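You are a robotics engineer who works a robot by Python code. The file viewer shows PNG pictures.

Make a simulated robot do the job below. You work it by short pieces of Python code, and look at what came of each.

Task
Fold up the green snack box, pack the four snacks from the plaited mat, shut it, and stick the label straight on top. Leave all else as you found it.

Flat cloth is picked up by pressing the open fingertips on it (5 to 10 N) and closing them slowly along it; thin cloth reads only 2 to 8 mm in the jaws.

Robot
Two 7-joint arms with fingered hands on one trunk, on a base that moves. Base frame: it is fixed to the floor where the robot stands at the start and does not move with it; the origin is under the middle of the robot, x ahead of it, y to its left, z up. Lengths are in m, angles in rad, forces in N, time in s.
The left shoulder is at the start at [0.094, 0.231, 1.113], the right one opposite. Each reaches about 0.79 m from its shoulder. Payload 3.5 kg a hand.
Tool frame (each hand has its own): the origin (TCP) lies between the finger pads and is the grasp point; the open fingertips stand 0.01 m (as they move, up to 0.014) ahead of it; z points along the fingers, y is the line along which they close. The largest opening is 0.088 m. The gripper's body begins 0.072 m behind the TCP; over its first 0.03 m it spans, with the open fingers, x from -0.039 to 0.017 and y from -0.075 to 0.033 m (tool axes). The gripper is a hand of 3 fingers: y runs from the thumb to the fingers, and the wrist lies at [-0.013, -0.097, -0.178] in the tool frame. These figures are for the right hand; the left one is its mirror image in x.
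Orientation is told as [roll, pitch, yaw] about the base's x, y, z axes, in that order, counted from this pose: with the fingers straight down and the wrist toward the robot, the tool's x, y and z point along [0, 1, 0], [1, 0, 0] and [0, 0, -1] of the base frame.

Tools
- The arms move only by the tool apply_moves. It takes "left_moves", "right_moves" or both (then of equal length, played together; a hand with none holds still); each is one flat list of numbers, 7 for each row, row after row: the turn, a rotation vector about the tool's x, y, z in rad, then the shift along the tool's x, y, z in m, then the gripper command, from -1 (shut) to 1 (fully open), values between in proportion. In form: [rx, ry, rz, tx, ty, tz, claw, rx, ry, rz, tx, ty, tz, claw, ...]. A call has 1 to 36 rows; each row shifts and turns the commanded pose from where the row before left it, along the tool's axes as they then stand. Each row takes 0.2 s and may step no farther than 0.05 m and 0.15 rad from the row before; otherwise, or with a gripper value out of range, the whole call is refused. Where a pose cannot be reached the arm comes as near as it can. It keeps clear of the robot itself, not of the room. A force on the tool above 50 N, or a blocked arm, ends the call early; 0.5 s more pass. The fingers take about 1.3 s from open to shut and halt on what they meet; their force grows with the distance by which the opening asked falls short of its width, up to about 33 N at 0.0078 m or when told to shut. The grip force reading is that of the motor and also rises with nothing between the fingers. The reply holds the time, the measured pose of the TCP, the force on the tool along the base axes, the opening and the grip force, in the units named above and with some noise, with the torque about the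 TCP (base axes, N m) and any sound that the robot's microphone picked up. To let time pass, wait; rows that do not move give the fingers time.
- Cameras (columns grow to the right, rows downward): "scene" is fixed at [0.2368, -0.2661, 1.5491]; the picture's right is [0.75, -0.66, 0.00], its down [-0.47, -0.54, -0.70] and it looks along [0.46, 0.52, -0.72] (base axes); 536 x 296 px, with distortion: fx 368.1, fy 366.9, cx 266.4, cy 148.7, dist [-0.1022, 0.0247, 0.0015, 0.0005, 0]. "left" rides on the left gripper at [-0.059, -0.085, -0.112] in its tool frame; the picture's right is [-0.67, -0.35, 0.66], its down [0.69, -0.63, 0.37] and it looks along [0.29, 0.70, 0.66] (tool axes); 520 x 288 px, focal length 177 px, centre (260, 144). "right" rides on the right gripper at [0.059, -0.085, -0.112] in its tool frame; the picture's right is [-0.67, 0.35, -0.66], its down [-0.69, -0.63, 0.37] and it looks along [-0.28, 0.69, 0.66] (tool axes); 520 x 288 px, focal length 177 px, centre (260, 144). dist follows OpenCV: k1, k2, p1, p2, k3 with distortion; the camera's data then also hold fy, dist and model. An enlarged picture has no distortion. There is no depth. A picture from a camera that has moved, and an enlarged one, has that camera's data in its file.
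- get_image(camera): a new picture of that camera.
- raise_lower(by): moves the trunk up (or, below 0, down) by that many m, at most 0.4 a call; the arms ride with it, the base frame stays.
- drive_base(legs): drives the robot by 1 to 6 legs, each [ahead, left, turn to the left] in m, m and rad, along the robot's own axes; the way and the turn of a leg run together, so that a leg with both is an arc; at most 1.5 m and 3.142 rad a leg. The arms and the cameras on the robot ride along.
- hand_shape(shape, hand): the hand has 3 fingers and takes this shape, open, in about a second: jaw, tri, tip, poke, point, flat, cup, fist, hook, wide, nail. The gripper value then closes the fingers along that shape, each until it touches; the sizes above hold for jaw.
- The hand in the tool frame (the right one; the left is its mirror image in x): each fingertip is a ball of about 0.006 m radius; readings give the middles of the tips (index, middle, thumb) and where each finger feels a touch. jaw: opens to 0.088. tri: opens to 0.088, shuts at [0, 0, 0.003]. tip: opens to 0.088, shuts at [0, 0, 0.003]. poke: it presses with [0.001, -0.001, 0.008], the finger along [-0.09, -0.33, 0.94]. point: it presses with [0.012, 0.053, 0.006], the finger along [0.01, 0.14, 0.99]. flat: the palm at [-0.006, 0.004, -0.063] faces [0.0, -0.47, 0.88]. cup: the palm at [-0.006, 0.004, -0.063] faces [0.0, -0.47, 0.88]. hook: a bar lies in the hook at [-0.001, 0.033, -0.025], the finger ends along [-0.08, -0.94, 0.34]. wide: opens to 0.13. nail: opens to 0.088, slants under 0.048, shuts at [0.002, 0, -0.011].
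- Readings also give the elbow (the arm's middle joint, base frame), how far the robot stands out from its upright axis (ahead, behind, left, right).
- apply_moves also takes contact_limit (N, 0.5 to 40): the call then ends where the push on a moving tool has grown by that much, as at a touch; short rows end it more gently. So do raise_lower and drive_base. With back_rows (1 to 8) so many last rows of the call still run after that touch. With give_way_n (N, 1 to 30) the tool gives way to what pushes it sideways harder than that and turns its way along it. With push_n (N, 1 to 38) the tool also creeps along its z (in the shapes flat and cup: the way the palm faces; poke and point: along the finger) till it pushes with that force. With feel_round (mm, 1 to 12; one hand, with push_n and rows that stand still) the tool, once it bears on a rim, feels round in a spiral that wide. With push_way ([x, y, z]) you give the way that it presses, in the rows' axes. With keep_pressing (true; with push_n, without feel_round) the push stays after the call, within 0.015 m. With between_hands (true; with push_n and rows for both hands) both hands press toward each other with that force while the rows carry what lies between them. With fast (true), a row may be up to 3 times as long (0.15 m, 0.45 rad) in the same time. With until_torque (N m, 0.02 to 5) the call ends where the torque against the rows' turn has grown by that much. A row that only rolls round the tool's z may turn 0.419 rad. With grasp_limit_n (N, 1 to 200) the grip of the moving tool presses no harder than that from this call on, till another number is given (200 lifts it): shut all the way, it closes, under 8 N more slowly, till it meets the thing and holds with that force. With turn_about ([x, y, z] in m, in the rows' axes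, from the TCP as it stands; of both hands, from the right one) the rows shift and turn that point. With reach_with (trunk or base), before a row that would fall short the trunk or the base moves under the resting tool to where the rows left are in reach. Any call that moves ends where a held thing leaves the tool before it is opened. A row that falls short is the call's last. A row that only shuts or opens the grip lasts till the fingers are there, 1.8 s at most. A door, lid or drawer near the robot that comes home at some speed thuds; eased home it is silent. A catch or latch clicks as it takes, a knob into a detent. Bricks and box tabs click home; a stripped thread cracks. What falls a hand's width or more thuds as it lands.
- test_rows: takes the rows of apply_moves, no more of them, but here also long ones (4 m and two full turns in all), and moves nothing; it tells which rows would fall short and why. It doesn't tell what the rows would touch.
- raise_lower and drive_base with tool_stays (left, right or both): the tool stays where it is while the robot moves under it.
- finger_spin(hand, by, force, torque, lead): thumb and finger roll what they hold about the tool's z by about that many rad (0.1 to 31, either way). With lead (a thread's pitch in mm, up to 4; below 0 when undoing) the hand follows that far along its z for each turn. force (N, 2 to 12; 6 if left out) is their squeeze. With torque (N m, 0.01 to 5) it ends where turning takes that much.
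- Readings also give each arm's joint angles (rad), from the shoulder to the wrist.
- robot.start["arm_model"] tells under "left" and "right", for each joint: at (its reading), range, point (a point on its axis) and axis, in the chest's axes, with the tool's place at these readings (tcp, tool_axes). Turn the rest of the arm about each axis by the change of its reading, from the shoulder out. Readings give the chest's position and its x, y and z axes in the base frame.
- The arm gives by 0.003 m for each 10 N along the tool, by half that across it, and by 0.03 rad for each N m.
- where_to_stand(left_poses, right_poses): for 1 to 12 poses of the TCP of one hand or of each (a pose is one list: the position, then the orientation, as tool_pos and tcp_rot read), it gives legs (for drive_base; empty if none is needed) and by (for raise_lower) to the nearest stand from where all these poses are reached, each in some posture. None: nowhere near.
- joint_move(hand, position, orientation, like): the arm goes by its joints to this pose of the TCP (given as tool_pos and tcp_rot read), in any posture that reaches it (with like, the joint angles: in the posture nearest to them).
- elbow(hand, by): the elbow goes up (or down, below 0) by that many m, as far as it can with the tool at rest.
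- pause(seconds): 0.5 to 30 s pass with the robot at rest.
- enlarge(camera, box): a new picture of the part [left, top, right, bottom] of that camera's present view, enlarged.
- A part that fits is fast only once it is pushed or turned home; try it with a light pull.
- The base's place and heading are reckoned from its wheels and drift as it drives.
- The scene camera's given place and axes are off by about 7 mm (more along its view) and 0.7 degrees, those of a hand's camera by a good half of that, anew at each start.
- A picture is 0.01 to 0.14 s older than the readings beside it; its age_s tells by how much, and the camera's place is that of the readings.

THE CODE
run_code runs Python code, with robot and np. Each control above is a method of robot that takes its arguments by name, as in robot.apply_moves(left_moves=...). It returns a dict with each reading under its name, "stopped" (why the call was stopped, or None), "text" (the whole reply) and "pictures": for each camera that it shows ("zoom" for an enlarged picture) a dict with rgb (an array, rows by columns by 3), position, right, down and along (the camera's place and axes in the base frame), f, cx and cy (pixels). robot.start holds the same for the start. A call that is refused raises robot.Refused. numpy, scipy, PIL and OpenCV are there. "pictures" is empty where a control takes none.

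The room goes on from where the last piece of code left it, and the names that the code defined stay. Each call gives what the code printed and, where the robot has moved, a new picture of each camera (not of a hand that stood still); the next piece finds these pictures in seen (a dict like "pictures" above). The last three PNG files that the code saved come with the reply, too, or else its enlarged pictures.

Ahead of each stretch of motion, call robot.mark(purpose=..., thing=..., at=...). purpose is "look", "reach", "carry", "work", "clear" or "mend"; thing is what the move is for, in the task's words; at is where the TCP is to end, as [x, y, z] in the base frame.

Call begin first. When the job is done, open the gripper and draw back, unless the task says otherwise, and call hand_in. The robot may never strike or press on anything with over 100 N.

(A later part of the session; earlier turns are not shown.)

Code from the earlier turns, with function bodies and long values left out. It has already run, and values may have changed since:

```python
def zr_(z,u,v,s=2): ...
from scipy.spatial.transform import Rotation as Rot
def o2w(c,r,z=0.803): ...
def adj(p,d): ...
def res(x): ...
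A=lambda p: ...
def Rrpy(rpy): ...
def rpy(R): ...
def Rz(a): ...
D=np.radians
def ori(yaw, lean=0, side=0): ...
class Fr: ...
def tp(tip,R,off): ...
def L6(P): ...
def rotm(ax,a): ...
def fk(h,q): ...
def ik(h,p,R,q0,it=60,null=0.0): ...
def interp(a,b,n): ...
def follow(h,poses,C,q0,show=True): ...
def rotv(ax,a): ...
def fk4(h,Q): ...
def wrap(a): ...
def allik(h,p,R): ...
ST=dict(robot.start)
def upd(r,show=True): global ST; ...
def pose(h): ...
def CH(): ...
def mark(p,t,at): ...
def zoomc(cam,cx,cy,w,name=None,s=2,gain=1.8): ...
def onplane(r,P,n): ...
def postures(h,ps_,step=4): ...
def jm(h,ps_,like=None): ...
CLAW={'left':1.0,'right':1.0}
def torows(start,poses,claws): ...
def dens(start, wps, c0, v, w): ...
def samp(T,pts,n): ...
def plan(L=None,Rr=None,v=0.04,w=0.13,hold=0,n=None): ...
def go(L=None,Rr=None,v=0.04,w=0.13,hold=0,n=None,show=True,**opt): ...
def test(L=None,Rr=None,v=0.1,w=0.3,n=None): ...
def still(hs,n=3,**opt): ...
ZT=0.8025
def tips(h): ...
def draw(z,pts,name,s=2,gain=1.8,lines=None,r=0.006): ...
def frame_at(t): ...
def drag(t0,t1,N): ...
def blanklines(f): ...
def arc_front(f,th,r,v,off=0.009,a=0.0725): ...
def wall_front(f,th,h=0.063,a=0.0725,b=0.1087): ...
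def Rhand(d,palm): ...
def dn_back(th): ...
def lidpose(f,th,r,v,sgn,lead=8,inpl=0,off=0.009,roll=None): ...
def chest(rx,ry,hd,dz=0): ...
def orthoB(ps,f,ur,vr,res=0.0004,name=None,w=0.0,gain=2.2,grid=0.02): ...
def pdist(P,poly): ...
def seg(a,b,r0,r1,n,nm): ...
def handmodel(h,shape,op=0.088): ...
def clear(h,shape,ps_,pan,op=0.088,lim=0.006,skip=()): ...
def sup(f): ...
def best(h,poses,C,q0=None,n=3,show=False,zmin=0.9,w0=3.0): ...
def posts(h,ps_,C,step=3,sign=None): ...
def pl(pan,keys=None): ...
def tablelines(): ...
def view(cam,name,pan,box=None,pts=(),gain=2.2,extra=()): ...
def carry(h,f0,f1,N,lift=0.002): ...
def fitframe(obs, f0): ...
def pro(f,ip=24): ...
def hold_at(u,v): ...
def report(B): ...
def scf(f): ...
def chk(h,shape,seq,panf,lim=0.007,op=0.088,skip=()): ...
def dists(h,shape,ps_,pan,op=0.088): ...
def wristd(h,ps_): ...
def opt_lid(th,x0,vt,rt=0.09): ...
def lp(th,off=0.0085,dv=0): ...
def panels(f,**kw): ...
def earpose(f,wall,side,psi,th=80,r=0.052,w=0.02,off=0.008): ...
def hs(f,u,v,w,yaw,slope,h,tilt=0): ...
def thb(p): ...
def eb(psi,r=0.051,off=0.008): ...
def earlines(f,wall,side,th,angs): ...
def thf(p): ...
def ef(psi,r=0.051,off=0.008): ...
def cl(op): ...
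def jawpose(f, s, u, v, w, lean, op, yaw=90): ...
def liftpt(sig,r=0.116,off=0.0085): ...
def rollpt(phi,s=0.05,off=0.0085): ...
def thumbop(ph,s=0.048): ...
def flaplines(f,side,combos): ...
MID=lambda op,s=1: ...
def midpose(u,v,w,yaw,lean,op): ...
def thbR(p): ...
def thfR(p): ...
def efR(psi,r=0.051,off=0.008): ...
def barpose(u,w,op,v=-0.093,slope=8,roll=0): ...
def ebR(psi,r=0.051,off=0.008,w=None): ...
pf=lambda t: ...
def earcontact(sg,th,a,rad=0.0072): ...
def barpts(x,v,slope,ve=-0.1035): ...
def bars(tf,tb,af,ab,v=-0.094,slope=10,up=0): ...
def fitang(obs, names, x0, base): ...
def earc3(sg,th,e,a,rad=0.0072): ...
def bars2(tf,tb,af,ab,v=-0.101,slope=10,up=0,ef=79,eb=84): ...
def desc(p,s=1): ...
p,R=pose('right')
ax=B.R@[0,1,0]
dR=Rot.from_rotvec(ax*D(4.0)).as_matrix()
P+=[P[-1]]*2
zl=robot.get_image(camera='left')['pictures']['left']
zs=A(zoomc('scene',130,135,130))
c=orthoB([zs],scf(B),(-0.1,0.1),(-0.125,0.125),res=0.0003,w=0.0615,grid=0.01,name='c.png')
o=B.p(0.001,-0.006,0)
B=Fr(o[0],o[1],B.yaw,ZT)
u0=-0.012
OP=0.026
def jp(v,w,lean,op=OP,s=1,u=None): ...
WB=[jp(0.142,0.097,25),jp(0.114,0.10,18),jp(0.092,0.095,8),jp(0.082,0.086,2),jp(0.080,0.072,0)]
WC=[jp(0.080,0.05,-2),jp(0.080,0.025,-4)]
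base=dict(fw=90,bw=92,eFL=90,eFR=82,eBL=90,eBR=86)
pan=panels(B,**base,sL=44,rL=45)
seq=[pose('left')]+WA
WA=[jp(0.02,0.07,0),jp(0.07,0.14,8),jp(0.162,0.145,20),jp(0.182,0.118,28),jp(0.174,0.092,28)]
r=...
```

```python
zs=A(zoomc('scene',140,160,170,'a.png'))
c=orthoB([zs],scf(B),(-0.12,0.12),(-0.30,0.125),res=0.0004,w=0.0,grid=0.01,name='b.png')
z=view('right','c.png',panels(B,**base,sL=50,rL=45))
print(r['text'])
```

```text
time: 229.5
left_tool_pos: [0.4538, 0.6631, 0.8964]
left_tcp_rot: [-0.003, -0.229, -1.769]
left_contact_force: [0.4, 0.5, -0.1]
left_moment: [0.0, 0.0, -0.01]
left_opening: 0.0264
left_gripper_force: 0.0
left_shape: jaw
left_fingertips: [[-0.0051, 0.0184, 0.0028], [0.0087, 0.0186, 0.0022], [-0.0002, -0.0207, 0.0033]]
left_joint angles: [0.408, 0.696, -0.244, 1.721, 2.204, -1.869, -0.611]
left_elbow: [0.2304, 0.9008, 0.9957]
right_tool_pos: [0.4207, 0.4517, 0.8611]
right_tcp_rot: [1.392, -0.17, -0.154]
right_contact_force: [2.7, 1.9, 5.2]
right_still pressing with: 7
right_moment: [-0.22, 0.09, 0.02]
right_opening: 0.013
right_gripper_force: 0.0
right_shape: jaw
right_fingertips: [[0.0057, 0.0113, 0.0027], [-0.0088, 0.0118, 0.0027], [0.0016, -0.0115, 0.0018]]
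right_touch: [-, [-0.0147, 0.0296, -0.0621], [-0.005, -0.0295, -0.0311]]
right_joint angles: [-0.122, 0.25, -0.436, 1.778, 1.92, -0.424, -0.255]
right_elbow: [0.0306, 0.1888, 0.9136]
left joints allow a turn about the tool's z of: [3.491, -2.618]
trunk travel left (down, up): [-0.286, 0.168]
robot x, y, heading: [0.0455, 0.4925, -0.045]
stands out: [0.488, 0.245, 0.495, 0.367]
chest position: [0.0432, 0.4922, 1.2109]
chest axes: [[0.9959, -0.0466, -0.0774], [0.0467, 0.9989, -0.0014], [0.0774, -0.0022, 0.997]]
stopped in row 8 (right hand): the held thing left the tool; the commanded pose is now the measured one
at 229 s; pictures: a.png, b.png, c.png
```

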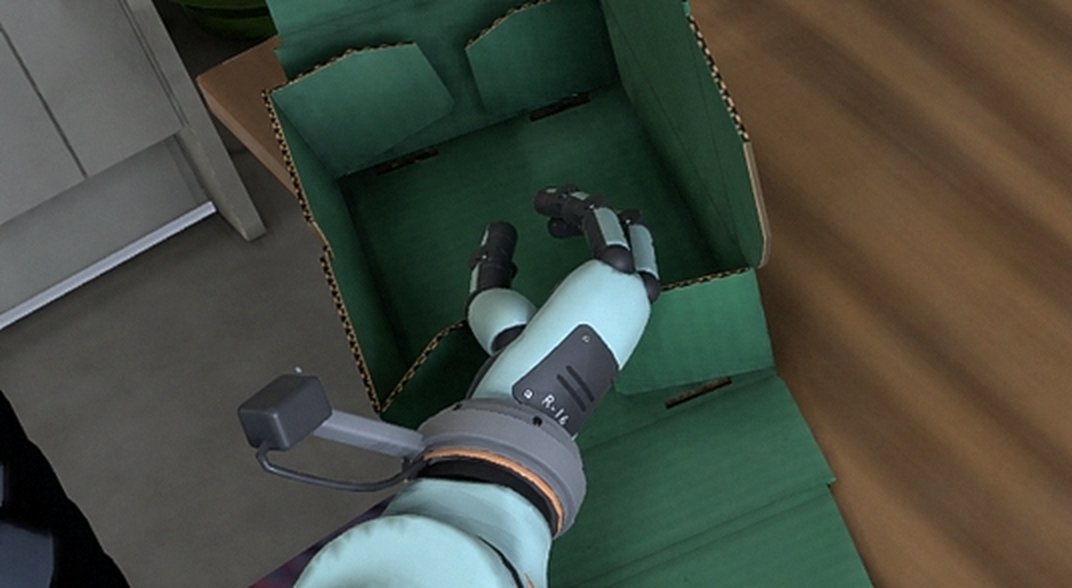

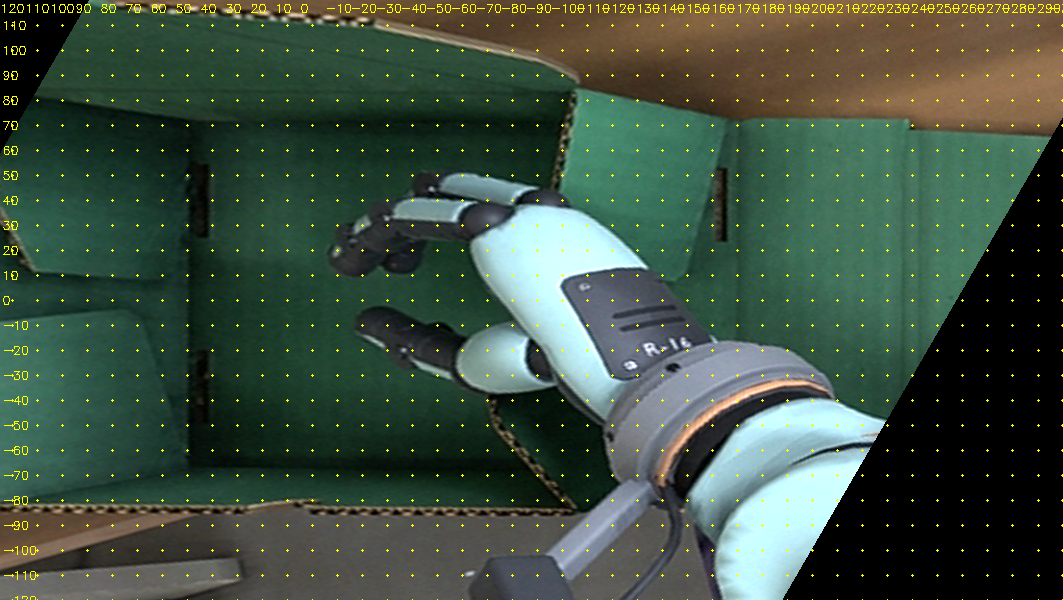

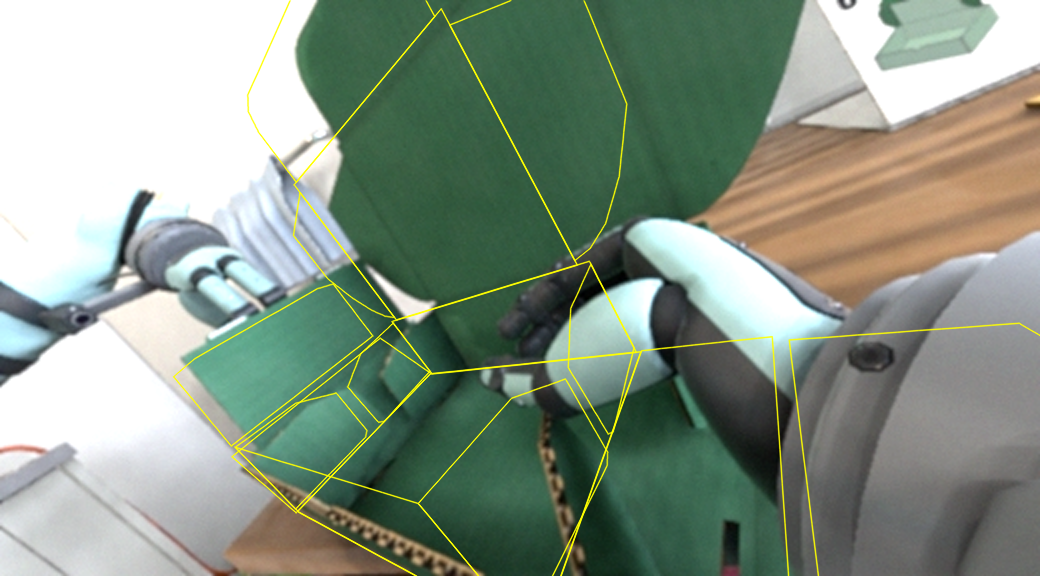

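```python
o=B.p(-0.001,-0.060,0); B=Fr(o[0],o[1],-11.9,ZT); print(B.o)
x,ph=bars2(75,72,0.046,0.045,up=0.010,ef=90,eb=88,v=-0.096); print(x)
p,R=pose('right')
wp=[(p+[0,0,0.012],R,CLAW['right']),(p+B.R@[0,-0.012,0.026],R,cl(0.03)),(ph[0]+[0,0,0.002],ph[1],ph[2])]
r=test(None,wp)
mark('mend','right ears of the green snack box',wp[-1][0])
r=go(None,wp,v=0.02)
zs=A(zoomc('scene',140,160,170,'a.png'))
z=view('right','c.png',panels(B,fw=75,bw=72,eFL=90,eBL=90,eFR=90,eBR=88,sL=50,rL=45))
c=orthoB([zs],scf(B),(-0.12,0.12),(-0.26,0.165),res=0.0004,w=0.0,grid=0.01,name='b.png')
```

```text
[0.4304 0.4828 0.8025]
[-0.0014  0.0865  0.0677 -7.1655]
every row is in reach
right fingertips at the last pose, as now bent (base frame): [[0.42, 0.389, 0.895], [0.421, 0.386, 0.882], [0.398, 0.391, 0.889]]
t=231.7 stopped=None
 left p=[0.4544 0.6637 0.8963] rpy=[  -0.1  -13.1 -101.5] F=[-0.4, -0.3, -0.4] M=[0.0, 0.0, 0.02] op=0.0264 g=0.1 q=[ 0.41  0.7  -0.24  1.72  2.2  -1.87 -0.61]
 right p=[0.4092 0.3875 0.8883] rpy=[ 80.2  -6.8 -10.6] F=[0.5, 0.5, -0.1] M=[0.03, -0.02, 0.0] op=0.0695 g=0.0 q=[-0.18  0.45 -0.38  1.94  1.92 -0.38 -0.06]
  right joints allow a turn about the tool's z of: [0.0, -1.92]
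at 232 s; pictures: scene, right, a.png, c.png, b.png
```

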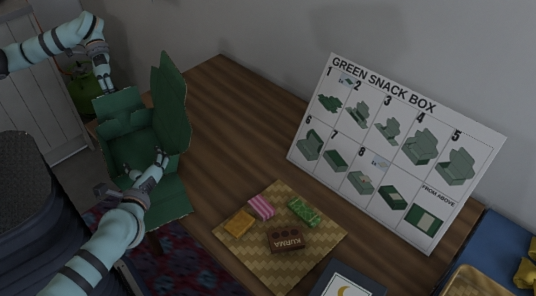

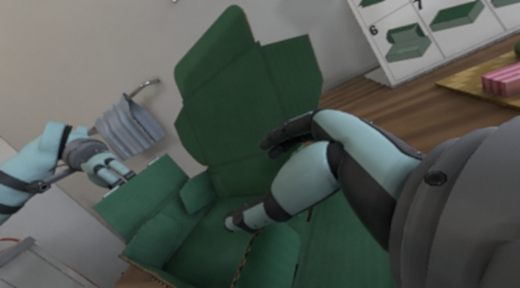

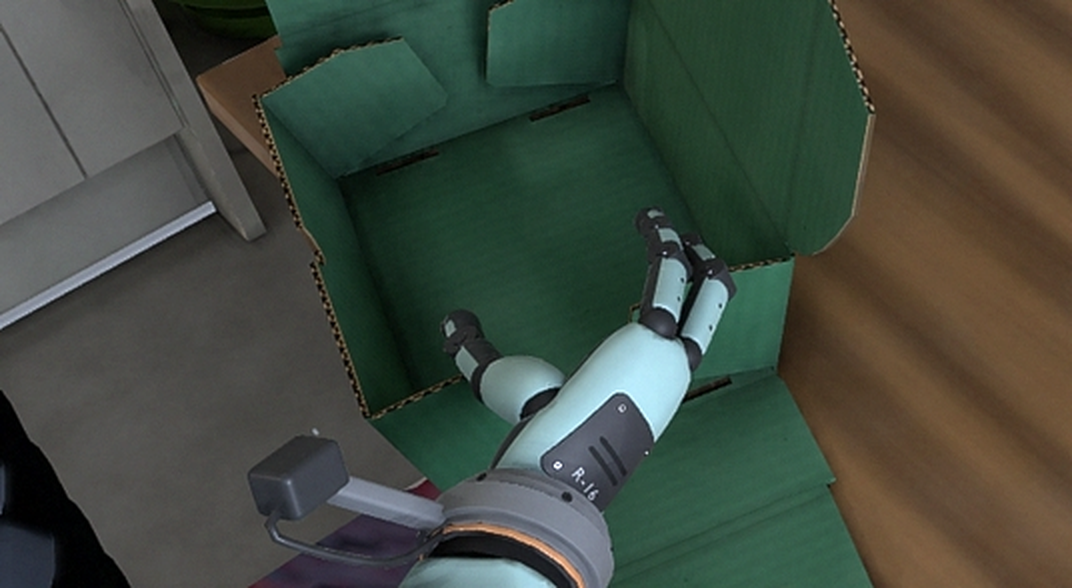

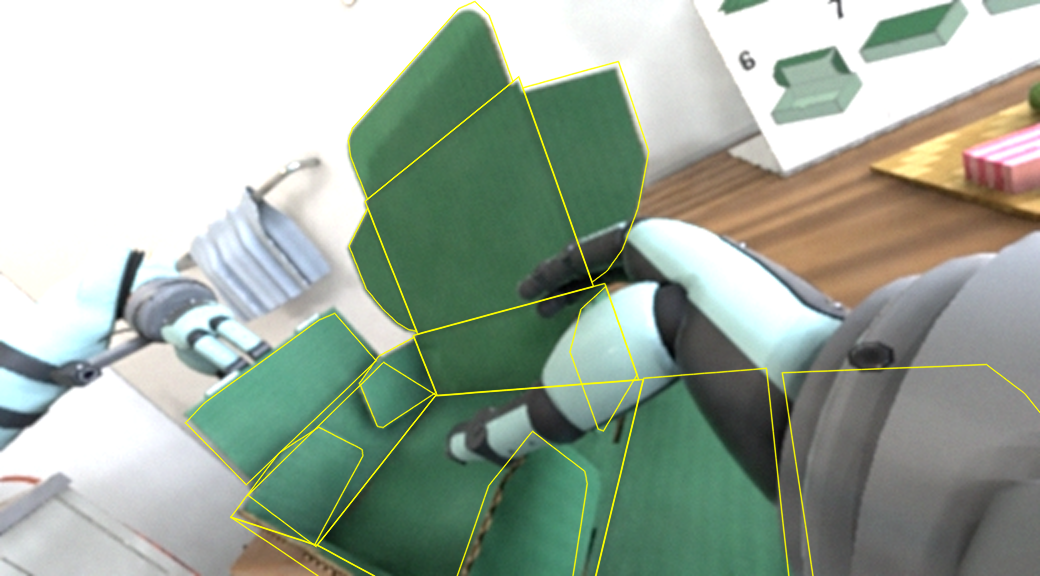

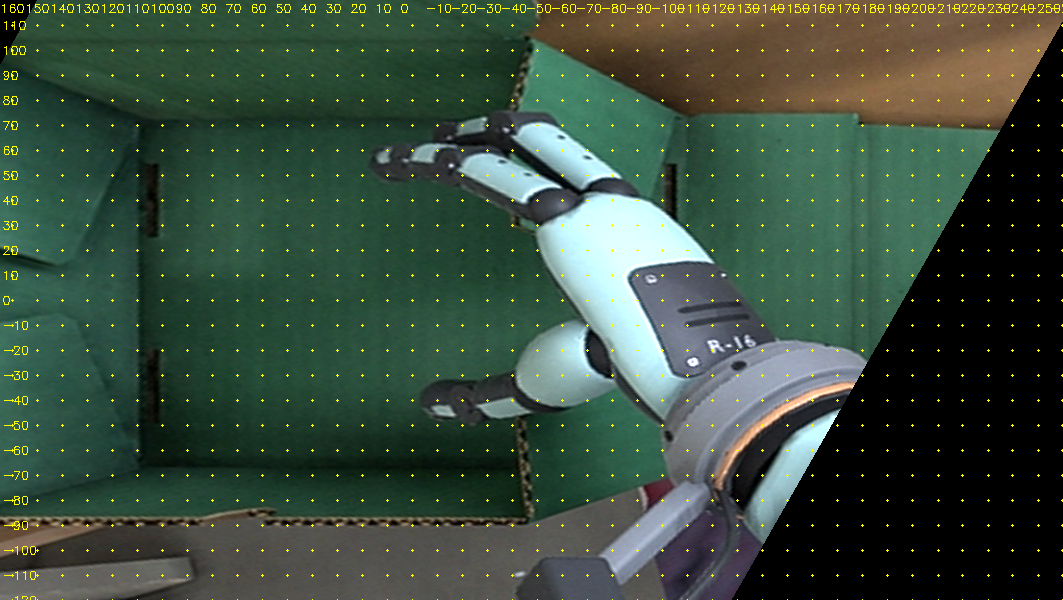

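```python
BX=[]
for tf,tb,af,ab,up in[(75,72,0.046,0.045,0.002),(79,77,0.0465,0.046,0),(83,81.5,0.047,0.047,0),(87,85.5,0.048,0.048,0)]:
    x,p=bars2(tf,tb,af,ab,up=up,ef=90,eb=90,v=-0.096); BX.append(x); print(np.round(x,4))
Xs=np.array(BX); Xs[:,0]-=np.linspace(0,0.001,4); Xs[:,3]+=np.linspace(0,1.5,4)
N=20; s=np.linspace(0,3,N); X=np.stack([np.interp(s,range(4),Xs[:,i]) for i in range(4)],1)
ops=[np.interp(s[min(N-1,(i//2)*2+2)],range(4),Xs[:,2]) for i in range(N)]; ops[-4:]=[Xs[-1,2]]*4
P=[barpose(x[0],x[1],x[2],-0.096,10,x[3])[:2] for x in X]; Cl=[cl(o) for o in ops]; Cl[0]=CLAW['right']
P=[interp(pose('right'),P[0],2)[0]]+P; Cl=[CLAW['right']]+Cl
mark('work','right ears of the green snack box',P[-1][0])
r=upd(robot.apply_moves(right_moves=torows(pose('right'),P,Cl),contact_limit=12),False); CLAW['right']=Cl[-1]
print(r['stopped'],r['right_contact_force'],r['right_opening'])
if not r['stopped']:
    r=still(['right'],4,push_n=8,push_way=list(pose('right')[1].T@[0,0,-1.]),keep_pressing=True)
zs=A(zoomc('scene',135,125,170,'a.png'))
c=orthoB([zs],scf(B),(-0.1,0.12),(-0.135,0.165),res=0.0003,w=0.0615,grid=0.01,name='b.png')
z=view('right','c.png',panels(B,fw=88,bw=86,eFL=90,eBL=90,eFR=90,eBR=88,sL=50,rL=45))
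```

```text
[-0.0011  0.0787  0.0684 -7.3754]
[-0.0018  0.074   0.052  -8.5058]
[ -0.0021   0.0708   0.0368 -10.0057]
[ -0.0019   0.0672   0.022  -12.7282]
None [-0.5, 0.4, 2.7] 0.0197
t=237.4 stopped=None
 left p=[0.454  0.664  0.8962] rpy=[   0.   -13.1 -101.5] F=[1.0, 0.4, -0.8] M=[0.0, 0.01, -0.01] op=0.0264 g=0.0 q=[ 0.41  0.7  -0.24  1.72  2.2  -1.87 -0.61]
 right p=[0.4069 0.3885 0.8714] rpy=[ 79.6 -11.1  -9.7] F=[0.3, 0.1, 7.0] M=[-0.03, -0.08, 0.01] op=0.0208 g=0.9 q=[-0.21  0.33 -0.3   1.85  2.06 -0.55 -0.27]
  left_mean force: [-0.09, 0.02, -0.08]
  right_mean force: [-0.89, -0.16, 5.34]
  right_still pressing with: 8
  right_touch: [None, [-0.0142, 0.0291, -0.0062], [-0.0037, -0.0242, -0.01]]
  right joints allow a turn about the tool's z of: [0.175, -1.745]
at 237 s; pictures: scene, right, a.png, b.png, c.png
```

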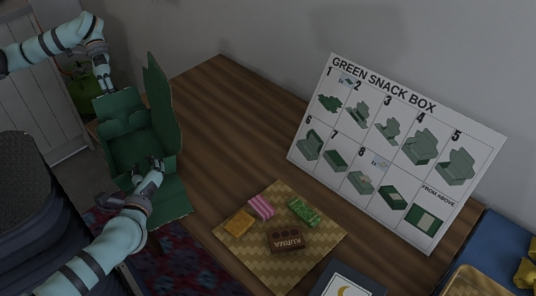

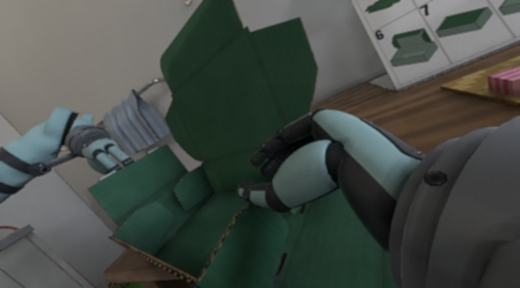

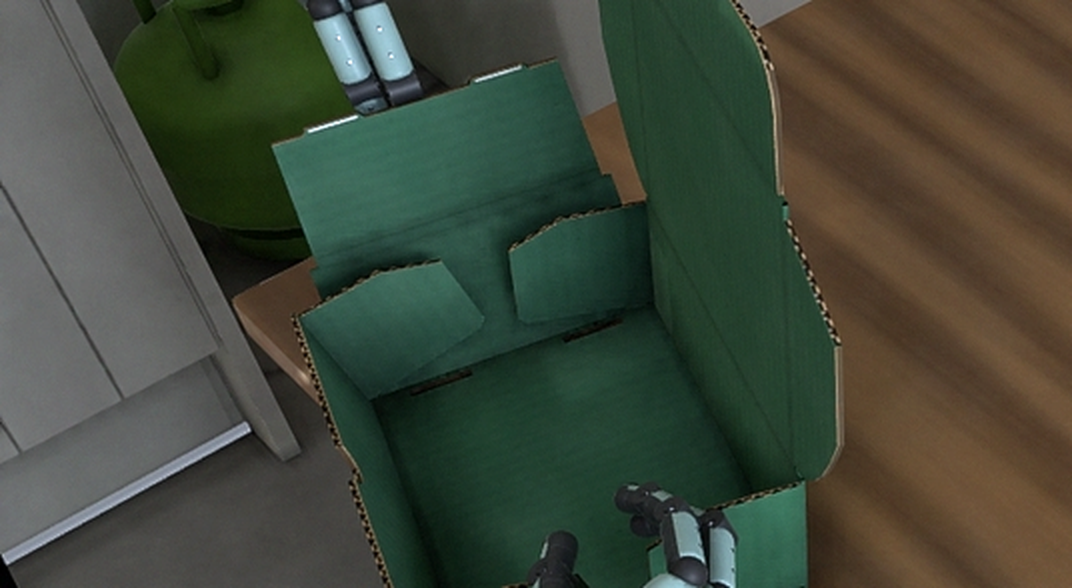

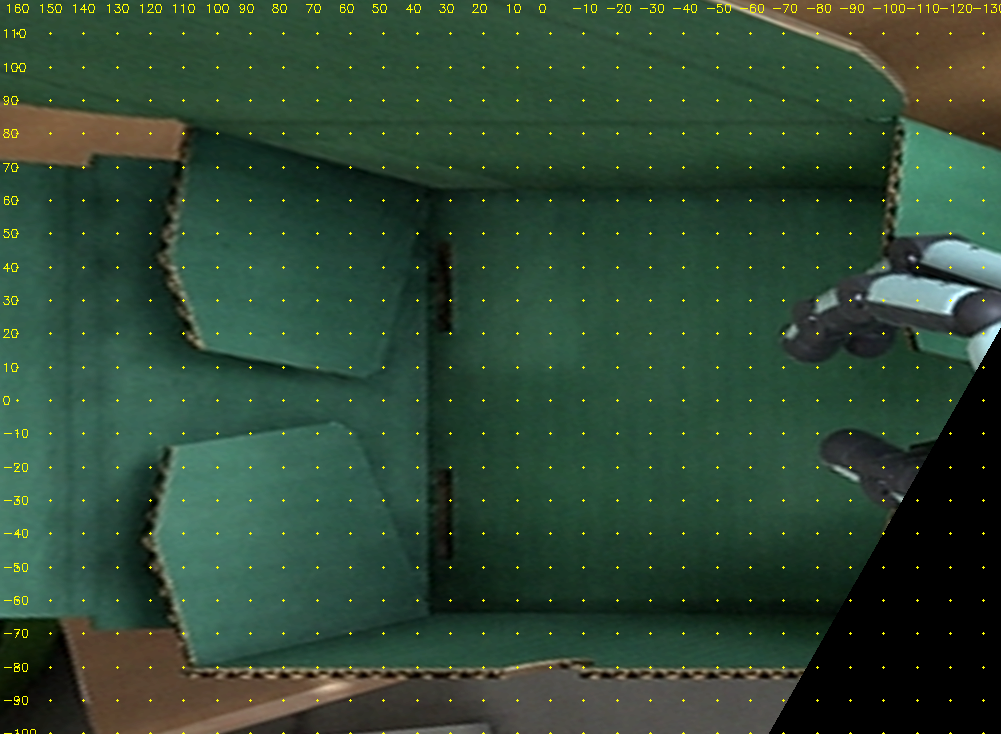

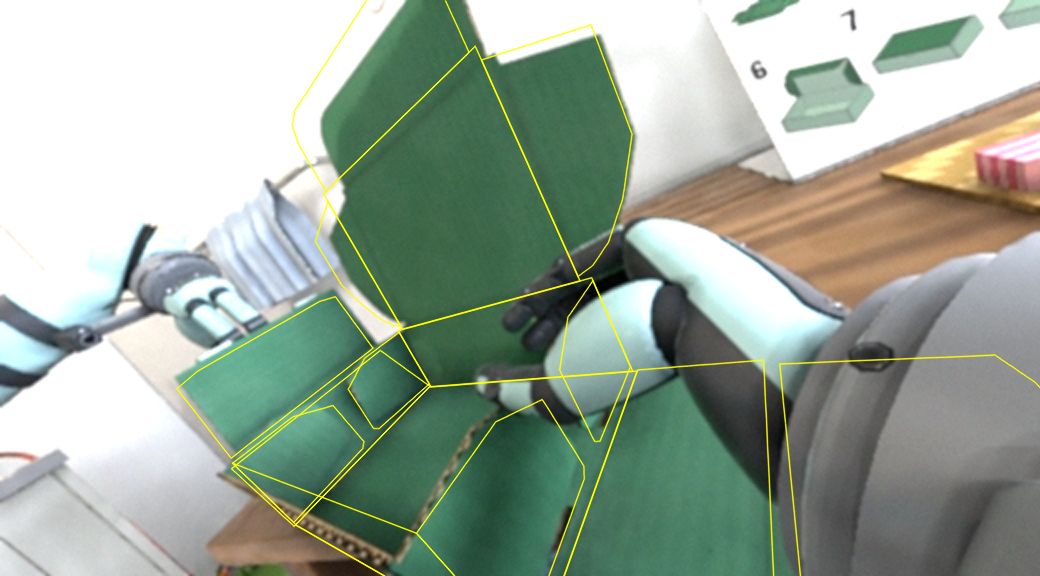

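```python
p,R=pose('right'); c=p+R@[-0.009,0.002,-0.008]; ax=B.R@[0,1,0]; N=12
P=[];Cl=[]
for k in range(1,N+1):
    t=k/N; d=Rot.from_rotvec(ax*D(-2.5)*t).as_matrix(); P.append((c+d@(p-c)+B.R@[0.0018*t,0,-0.0058*t],d@R))
    Cl.append(cl(0.022-0.0037*((k-1)//3+1)))
mark('work','right ears of the green snack box',P[-1][0])
r=upd(robot.apply_moves(right_moves=torows((p,R),P,Cl),contact_limit=12),False); CLAW['right']=Cl[-1]
print(r['stopped'],r['right_contact_force'],r['right_opening'])
if not r['stopped']:
    r=still(['right'],4,push_n=8,push_way=list(pose('right')[1].T@[0,0,-1.]),keep_pressing=True)
zs=A(zoomc('scene',135,125,170,'a.png'))
c=orthoB([zs],scf(B),(-0.1,0.12),(-0.135,0.165),res=0.0003,w=0.0615,grid=0.01,name='b.png')
z=view('right','c.png',panels(B,fw=88,bw=86,eFL=90,eBL=90,eFR=90,eBR=88,sL=50,rL=45))
```

```text
None [-2.0, -0.6, 8.2] 0.0066
t=241.3 stopped=None
 left p=[0.4518 0.6638 0.8978] rpy=[   0.   -13.1 -101.5] F=[-0.6, 0.7, 0.7] M=[-0.03, 0.0, -0.01] op=0.0264 g=0.0 q=[ 0.41  0.7  -0.24  1.72  2.2  -1.87 -0.61]
 right p=[0.4064 0.3877 0.864 ] rpy=[ 79.6 -13.6 -10. ] F=[-2.1, -1.0, 6.5] M=[-0.07, -0.06, -0.02] op=0.0073 g=1.1 q=[-0.22  0.27 -0.26  1.81  2.12 -0.62 -0.37]
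  left_mean force: [0.25, 0.67, 0.26]
  right_mean force: [-1.45, 0.07, 6.87]
  right_still pressing with: 8
  right_touch: [None, [-0.0134, 0.0213, -0.0067], [-0.0024, -0.017, -0.0082]]
  right joints allow a turn about the tool's z of: [0.175, -1.745]
at 241 s; pictures: scene, right, a.png, b.png, c.png
```

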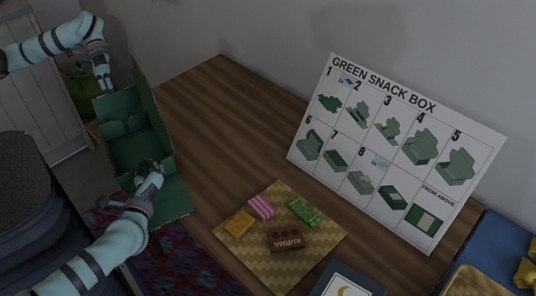

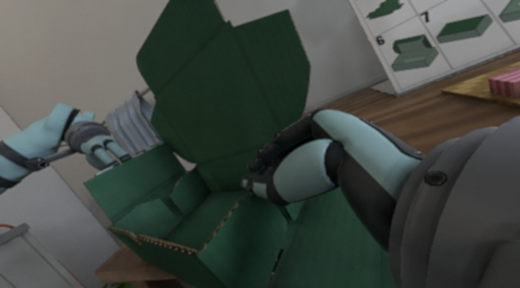

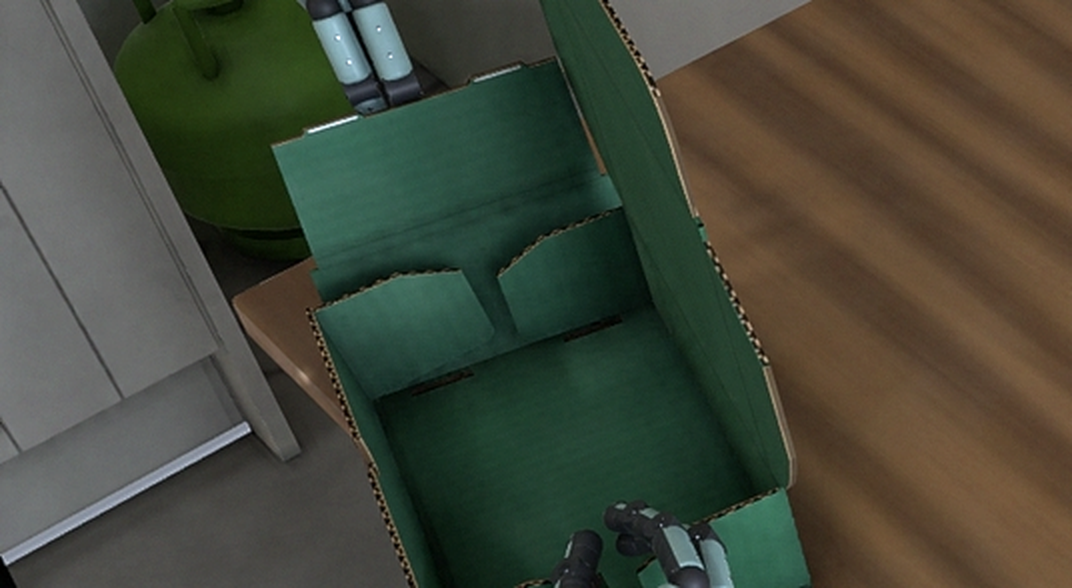

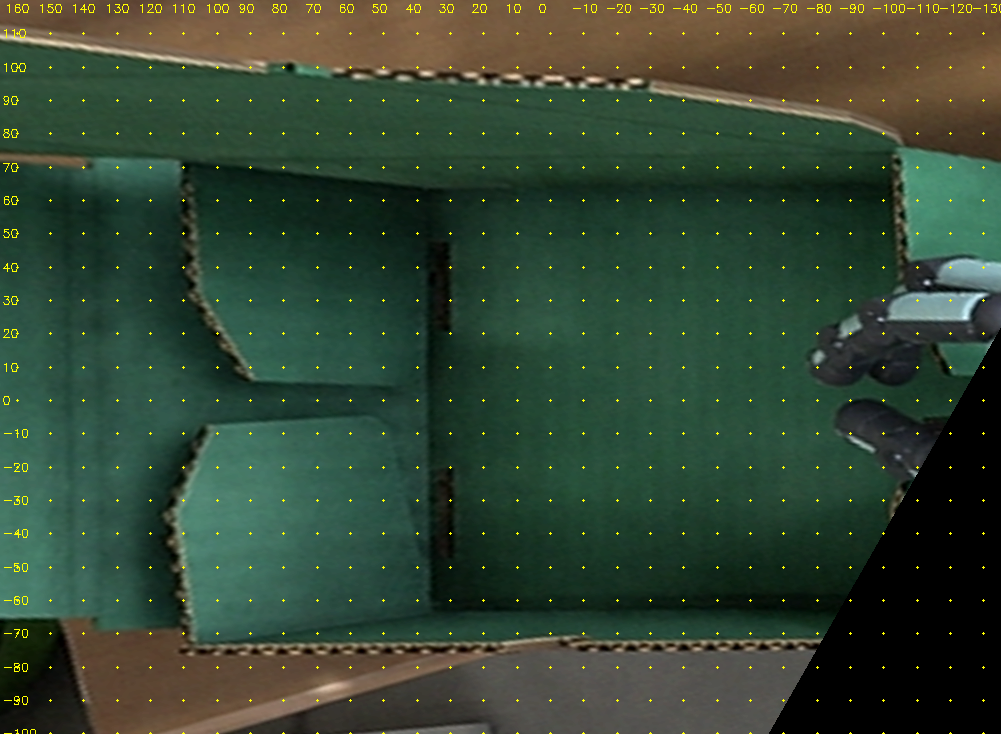

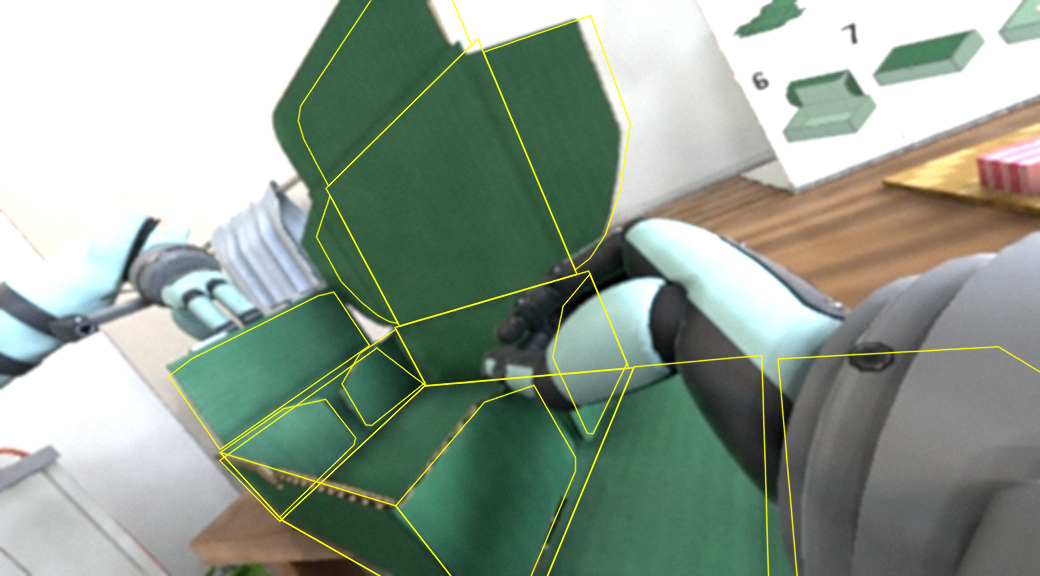

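```python
p,R=pose('right'); c=p+R@[-0.008,0.002,-0.0075]; ax=B.R@[0,1,0]
P=[]
for k in(1,2,3):
    d=Rot.from_rotvec(ax*D(-5.0)*k/3).as_matrix(); P.append((c+d@(p-c)+B.R@[0.003*k/3,0,0],d@R))
P+=[P[-1]]*2
r=upd(robot.apply_moves(right_moves=torows((p,R),P,[CLAW['right']]*5),push_n=8,push_way=list(R.T@[0,0,-1.]),keep_pressing=True))
zs=A(zoomc('scene',135,125,170,'a.png'))
c=orthoB([zs],scf(B),(-0.1,0.14),(-0.135,0.165),res=0.0003,w=0.0615,grid=0.01,name='b.png')
z=view('left','c.png',panels(B,fw=87,bw=86.5,lid=4.5,eFL=90,eBL=90,eFR=90,eBR=88,sL=50,rL=45))
```

```text
t=242.6 stopped=None
 left p=[0.4518 0.6638 0.8978] rpy=[   0.   -13.1 -101.5] F=[-0.7, 0.2, -0.4] M=[-0.04, 0.0, 0.02] op=0.0264 g=0.0 q=[ 0.41  0.7  -0.24  1.72  2.2  -1.87 -0.61]
 right p=[0.4107 0.3872 0.8642] rpy=[ 79.6 -18.9  -9.9] F=[-2.1, -0.1, 6.4] M=[-0.06, -0.04, -0.04] op=0.0074 g=1.2 q=[-0.21  0.21 -0.21  1.76  2.2  -0.73 -0.49]
  left_mean force: [0.31, -0.04, 0.26]
  right_mean force: [-2.01, 0.12, 7.37]
  right_still pressing with: 8
  right_touch: [None, [-0.0133, 0.0216, -0.0044], [-0.0026, -0.0181, -0.007]]
  right joints allow a turn about the tool's z of: [0.349, -1.745]
at 243 s; pictures: scene, right, a.png, b.png, c.png
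```

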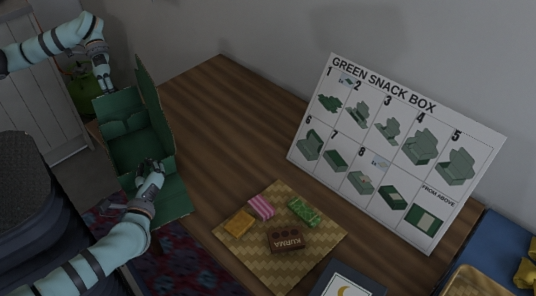

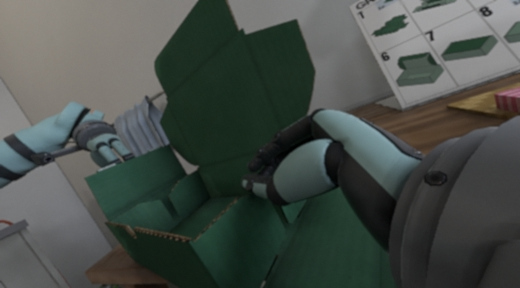

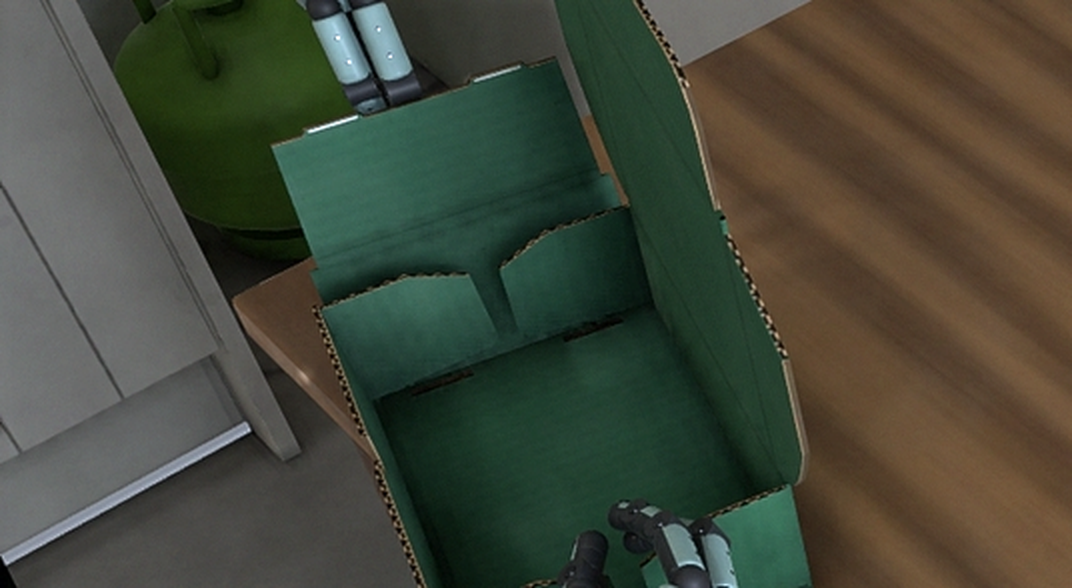

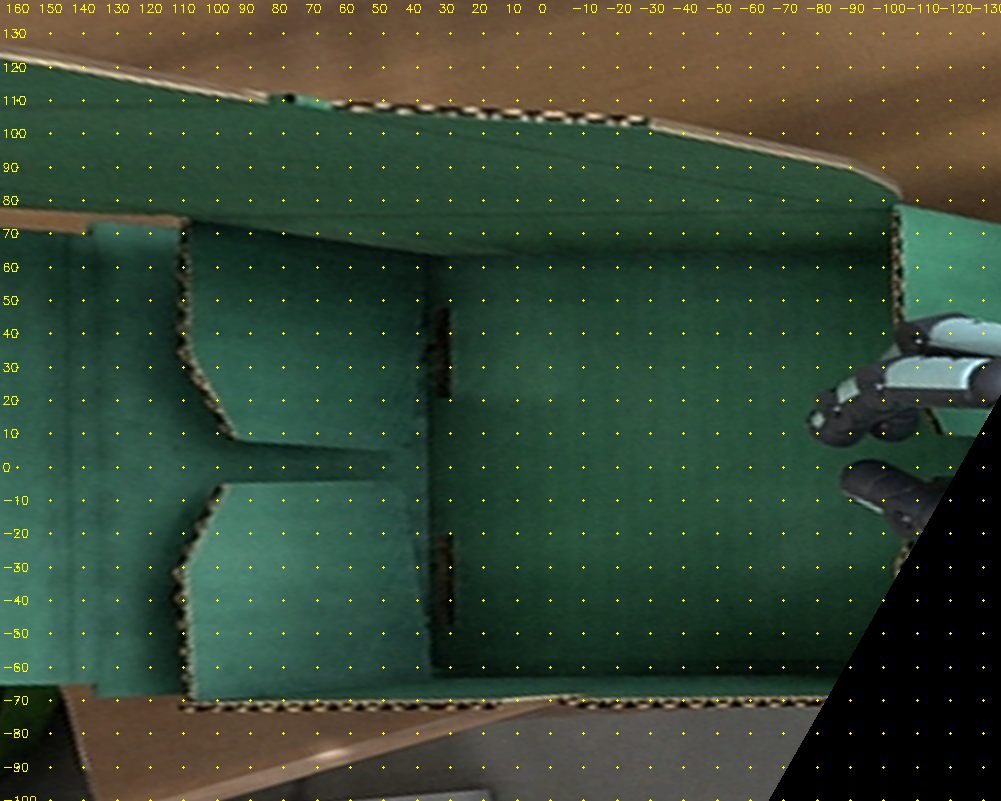

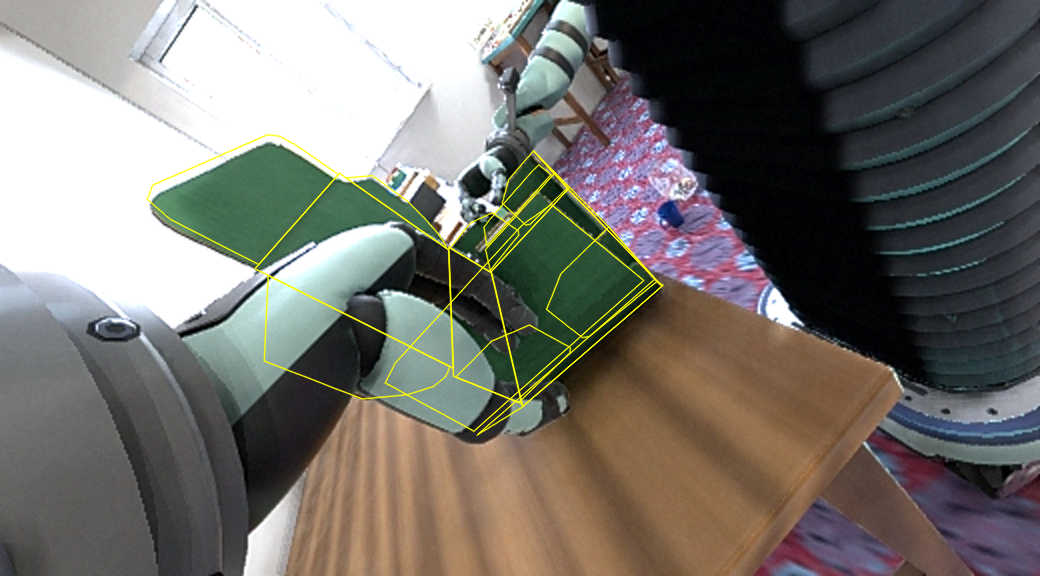

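```python
WB=[jp(0.142,0.097,18),jp(0.114,0.10,15),jp(0.092,0.095,8),jp(0.082,0.086,2),jp(0.080,0.072,0)]
WC=[jp(0.080,0.05,-2),jp(0.080,0.025,-4)]
mark('work','left side wall of the green snack box',WC[-1][0])
r=go(WB[:3],None,v=0.008,contact_limit=2.5)
print(np.round(B.inv(tips('left')),4))
base=dict(fw=87,bw=87,lid=4.5,eFL=90,eFR=90,eBL=90,eBR=90)
zs=A(zoomc('scene',135,125,170,'a.png'))
z=view('right','b.png',panels(B,**base,sL=86,rL=55),box=(180,190,220))
```

```text
t=245.9 stopped=None
 left p=[0.4405 0.5923 0.8967] rpy=[   0.4   -8.2 -101.8] F=[0.2, 1.0, -0.2] M=[-0.02, 0.01, 0.05] op=0.0262 g=0.1 q=[ 0.48  0.61 -0.39  1.83  1.99 -1.79 -0.45]
 right p=[0.4088 0.3873 0.8643] rpy=[ 79.6 -19.   -9.9] F=[-2.3, -0.3, 8.5] M=[-0.04, -0.1, -0.05] op=0.0074 g=0.3 q=[-0.21  0.21 -0.21  1.76  2.2  -0.73 -0.49]
  left_touch: [None, [0.0103, 0.034, 0.0003], None]
  right_still pressing with: 8
  right_touch: [None, [-0.0125, 0.0203, -0.0047], [-0.0014, -0.0177, -0.0082]]
  left joints allow a turn about the tool's z of: [3.665, -2.269]
[[-0.0178  0.0906  0.094 ]
 [-0.0025  0.0908  0.0932]
 [-0.013   0.1293  0.088 ]]
at 246 s; pictures: scene, left, a.png, b.png
```

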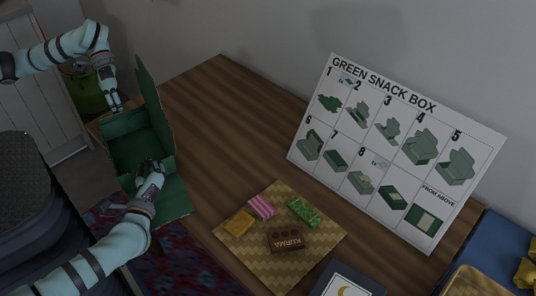

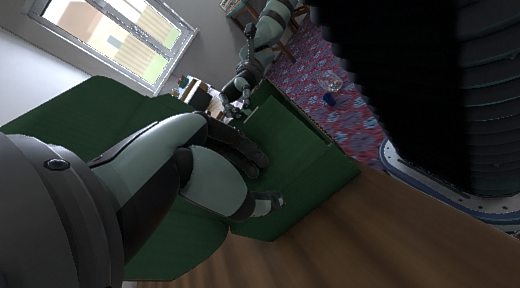

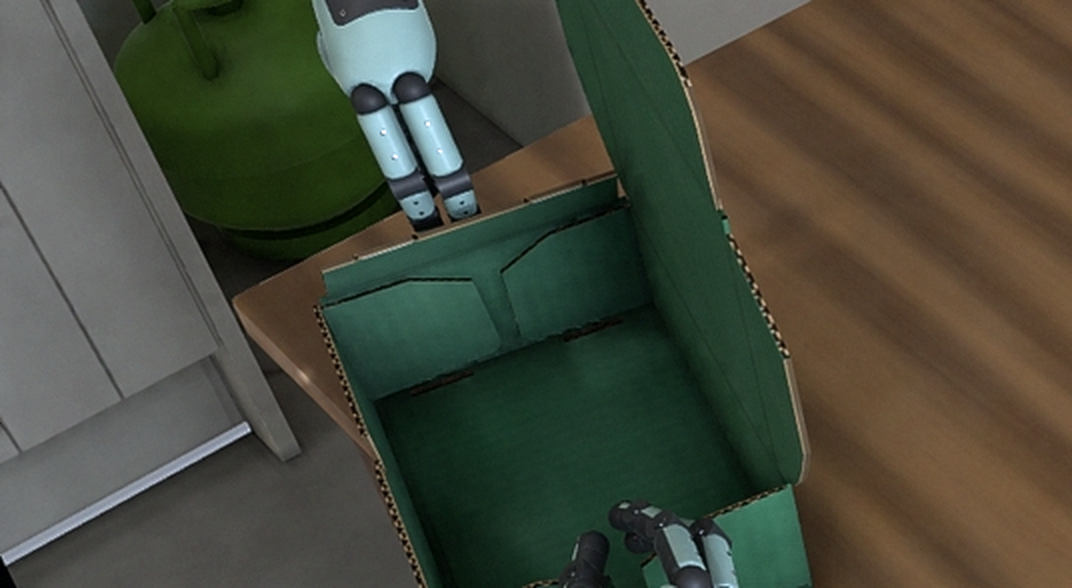

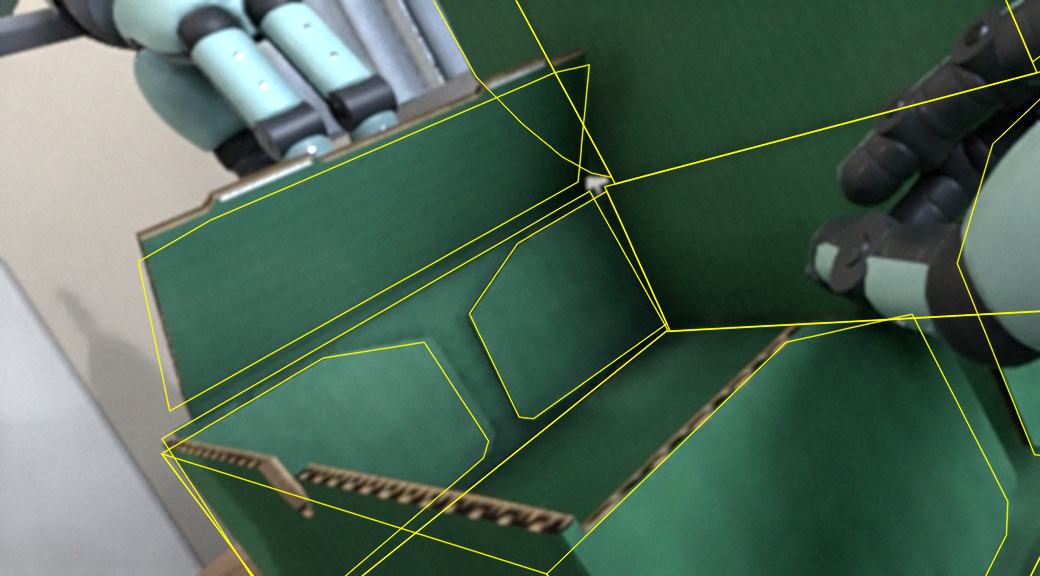

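```python
r=go(WB[3:]+[jp(0.080,0.062,-1)],None,v=0.005,contact_limit=14)
print(np.round(B.inv(tips('left')),4))
zs=A(zoomc('scene',125,128,110,'a.png'))
z=view('right','b.png',panels(B,**base,sL=90,rL=118),box=(180,190,220))
```

```text
t=247.8 stopped=None
 left p=[0.4362 0.5833 0.8697] rpy=[  -0.4    1.  -102.3] F=[-2.2, -1.4, 5.5] M=[-0.09, 0.01, -0.02] op=0.0248 g=0.1 q=[ 0.52  0.57 -0.49  1.83  1.84 -1.83 -0.36]
 right p=[0.4091 0.3869 0.8646] rpy=[ 79.6 -19.   -9.9] F=[-1.9, 0.5, 8.1] M=[-0.08, -0.05, -0.01] op=0.0074 g=0.9 q=[-0.21  0.21 -0.21  1.76  2.2  -0.73 -0.49]
  left_touch: [[-0.008, 0.0203, 0.0114], [0.009, 0.0174, 0.0097], None]
  right_still pressing with: 8
  right_touch: [None, [-0.0133, 0.0215, -0.0048], [-0.0015, -0.0176, -0.0082]]
  left joints allow a turn about the tool's z of: [3.84, -2.269]
[[-0.0194  0.0806  0.0636]
 [-0.0058  0.0802  0.0639]
 [-0.0152  0.1203  0.0643]]
at 248 s; pictures: scene, left, a.png, b.png
```

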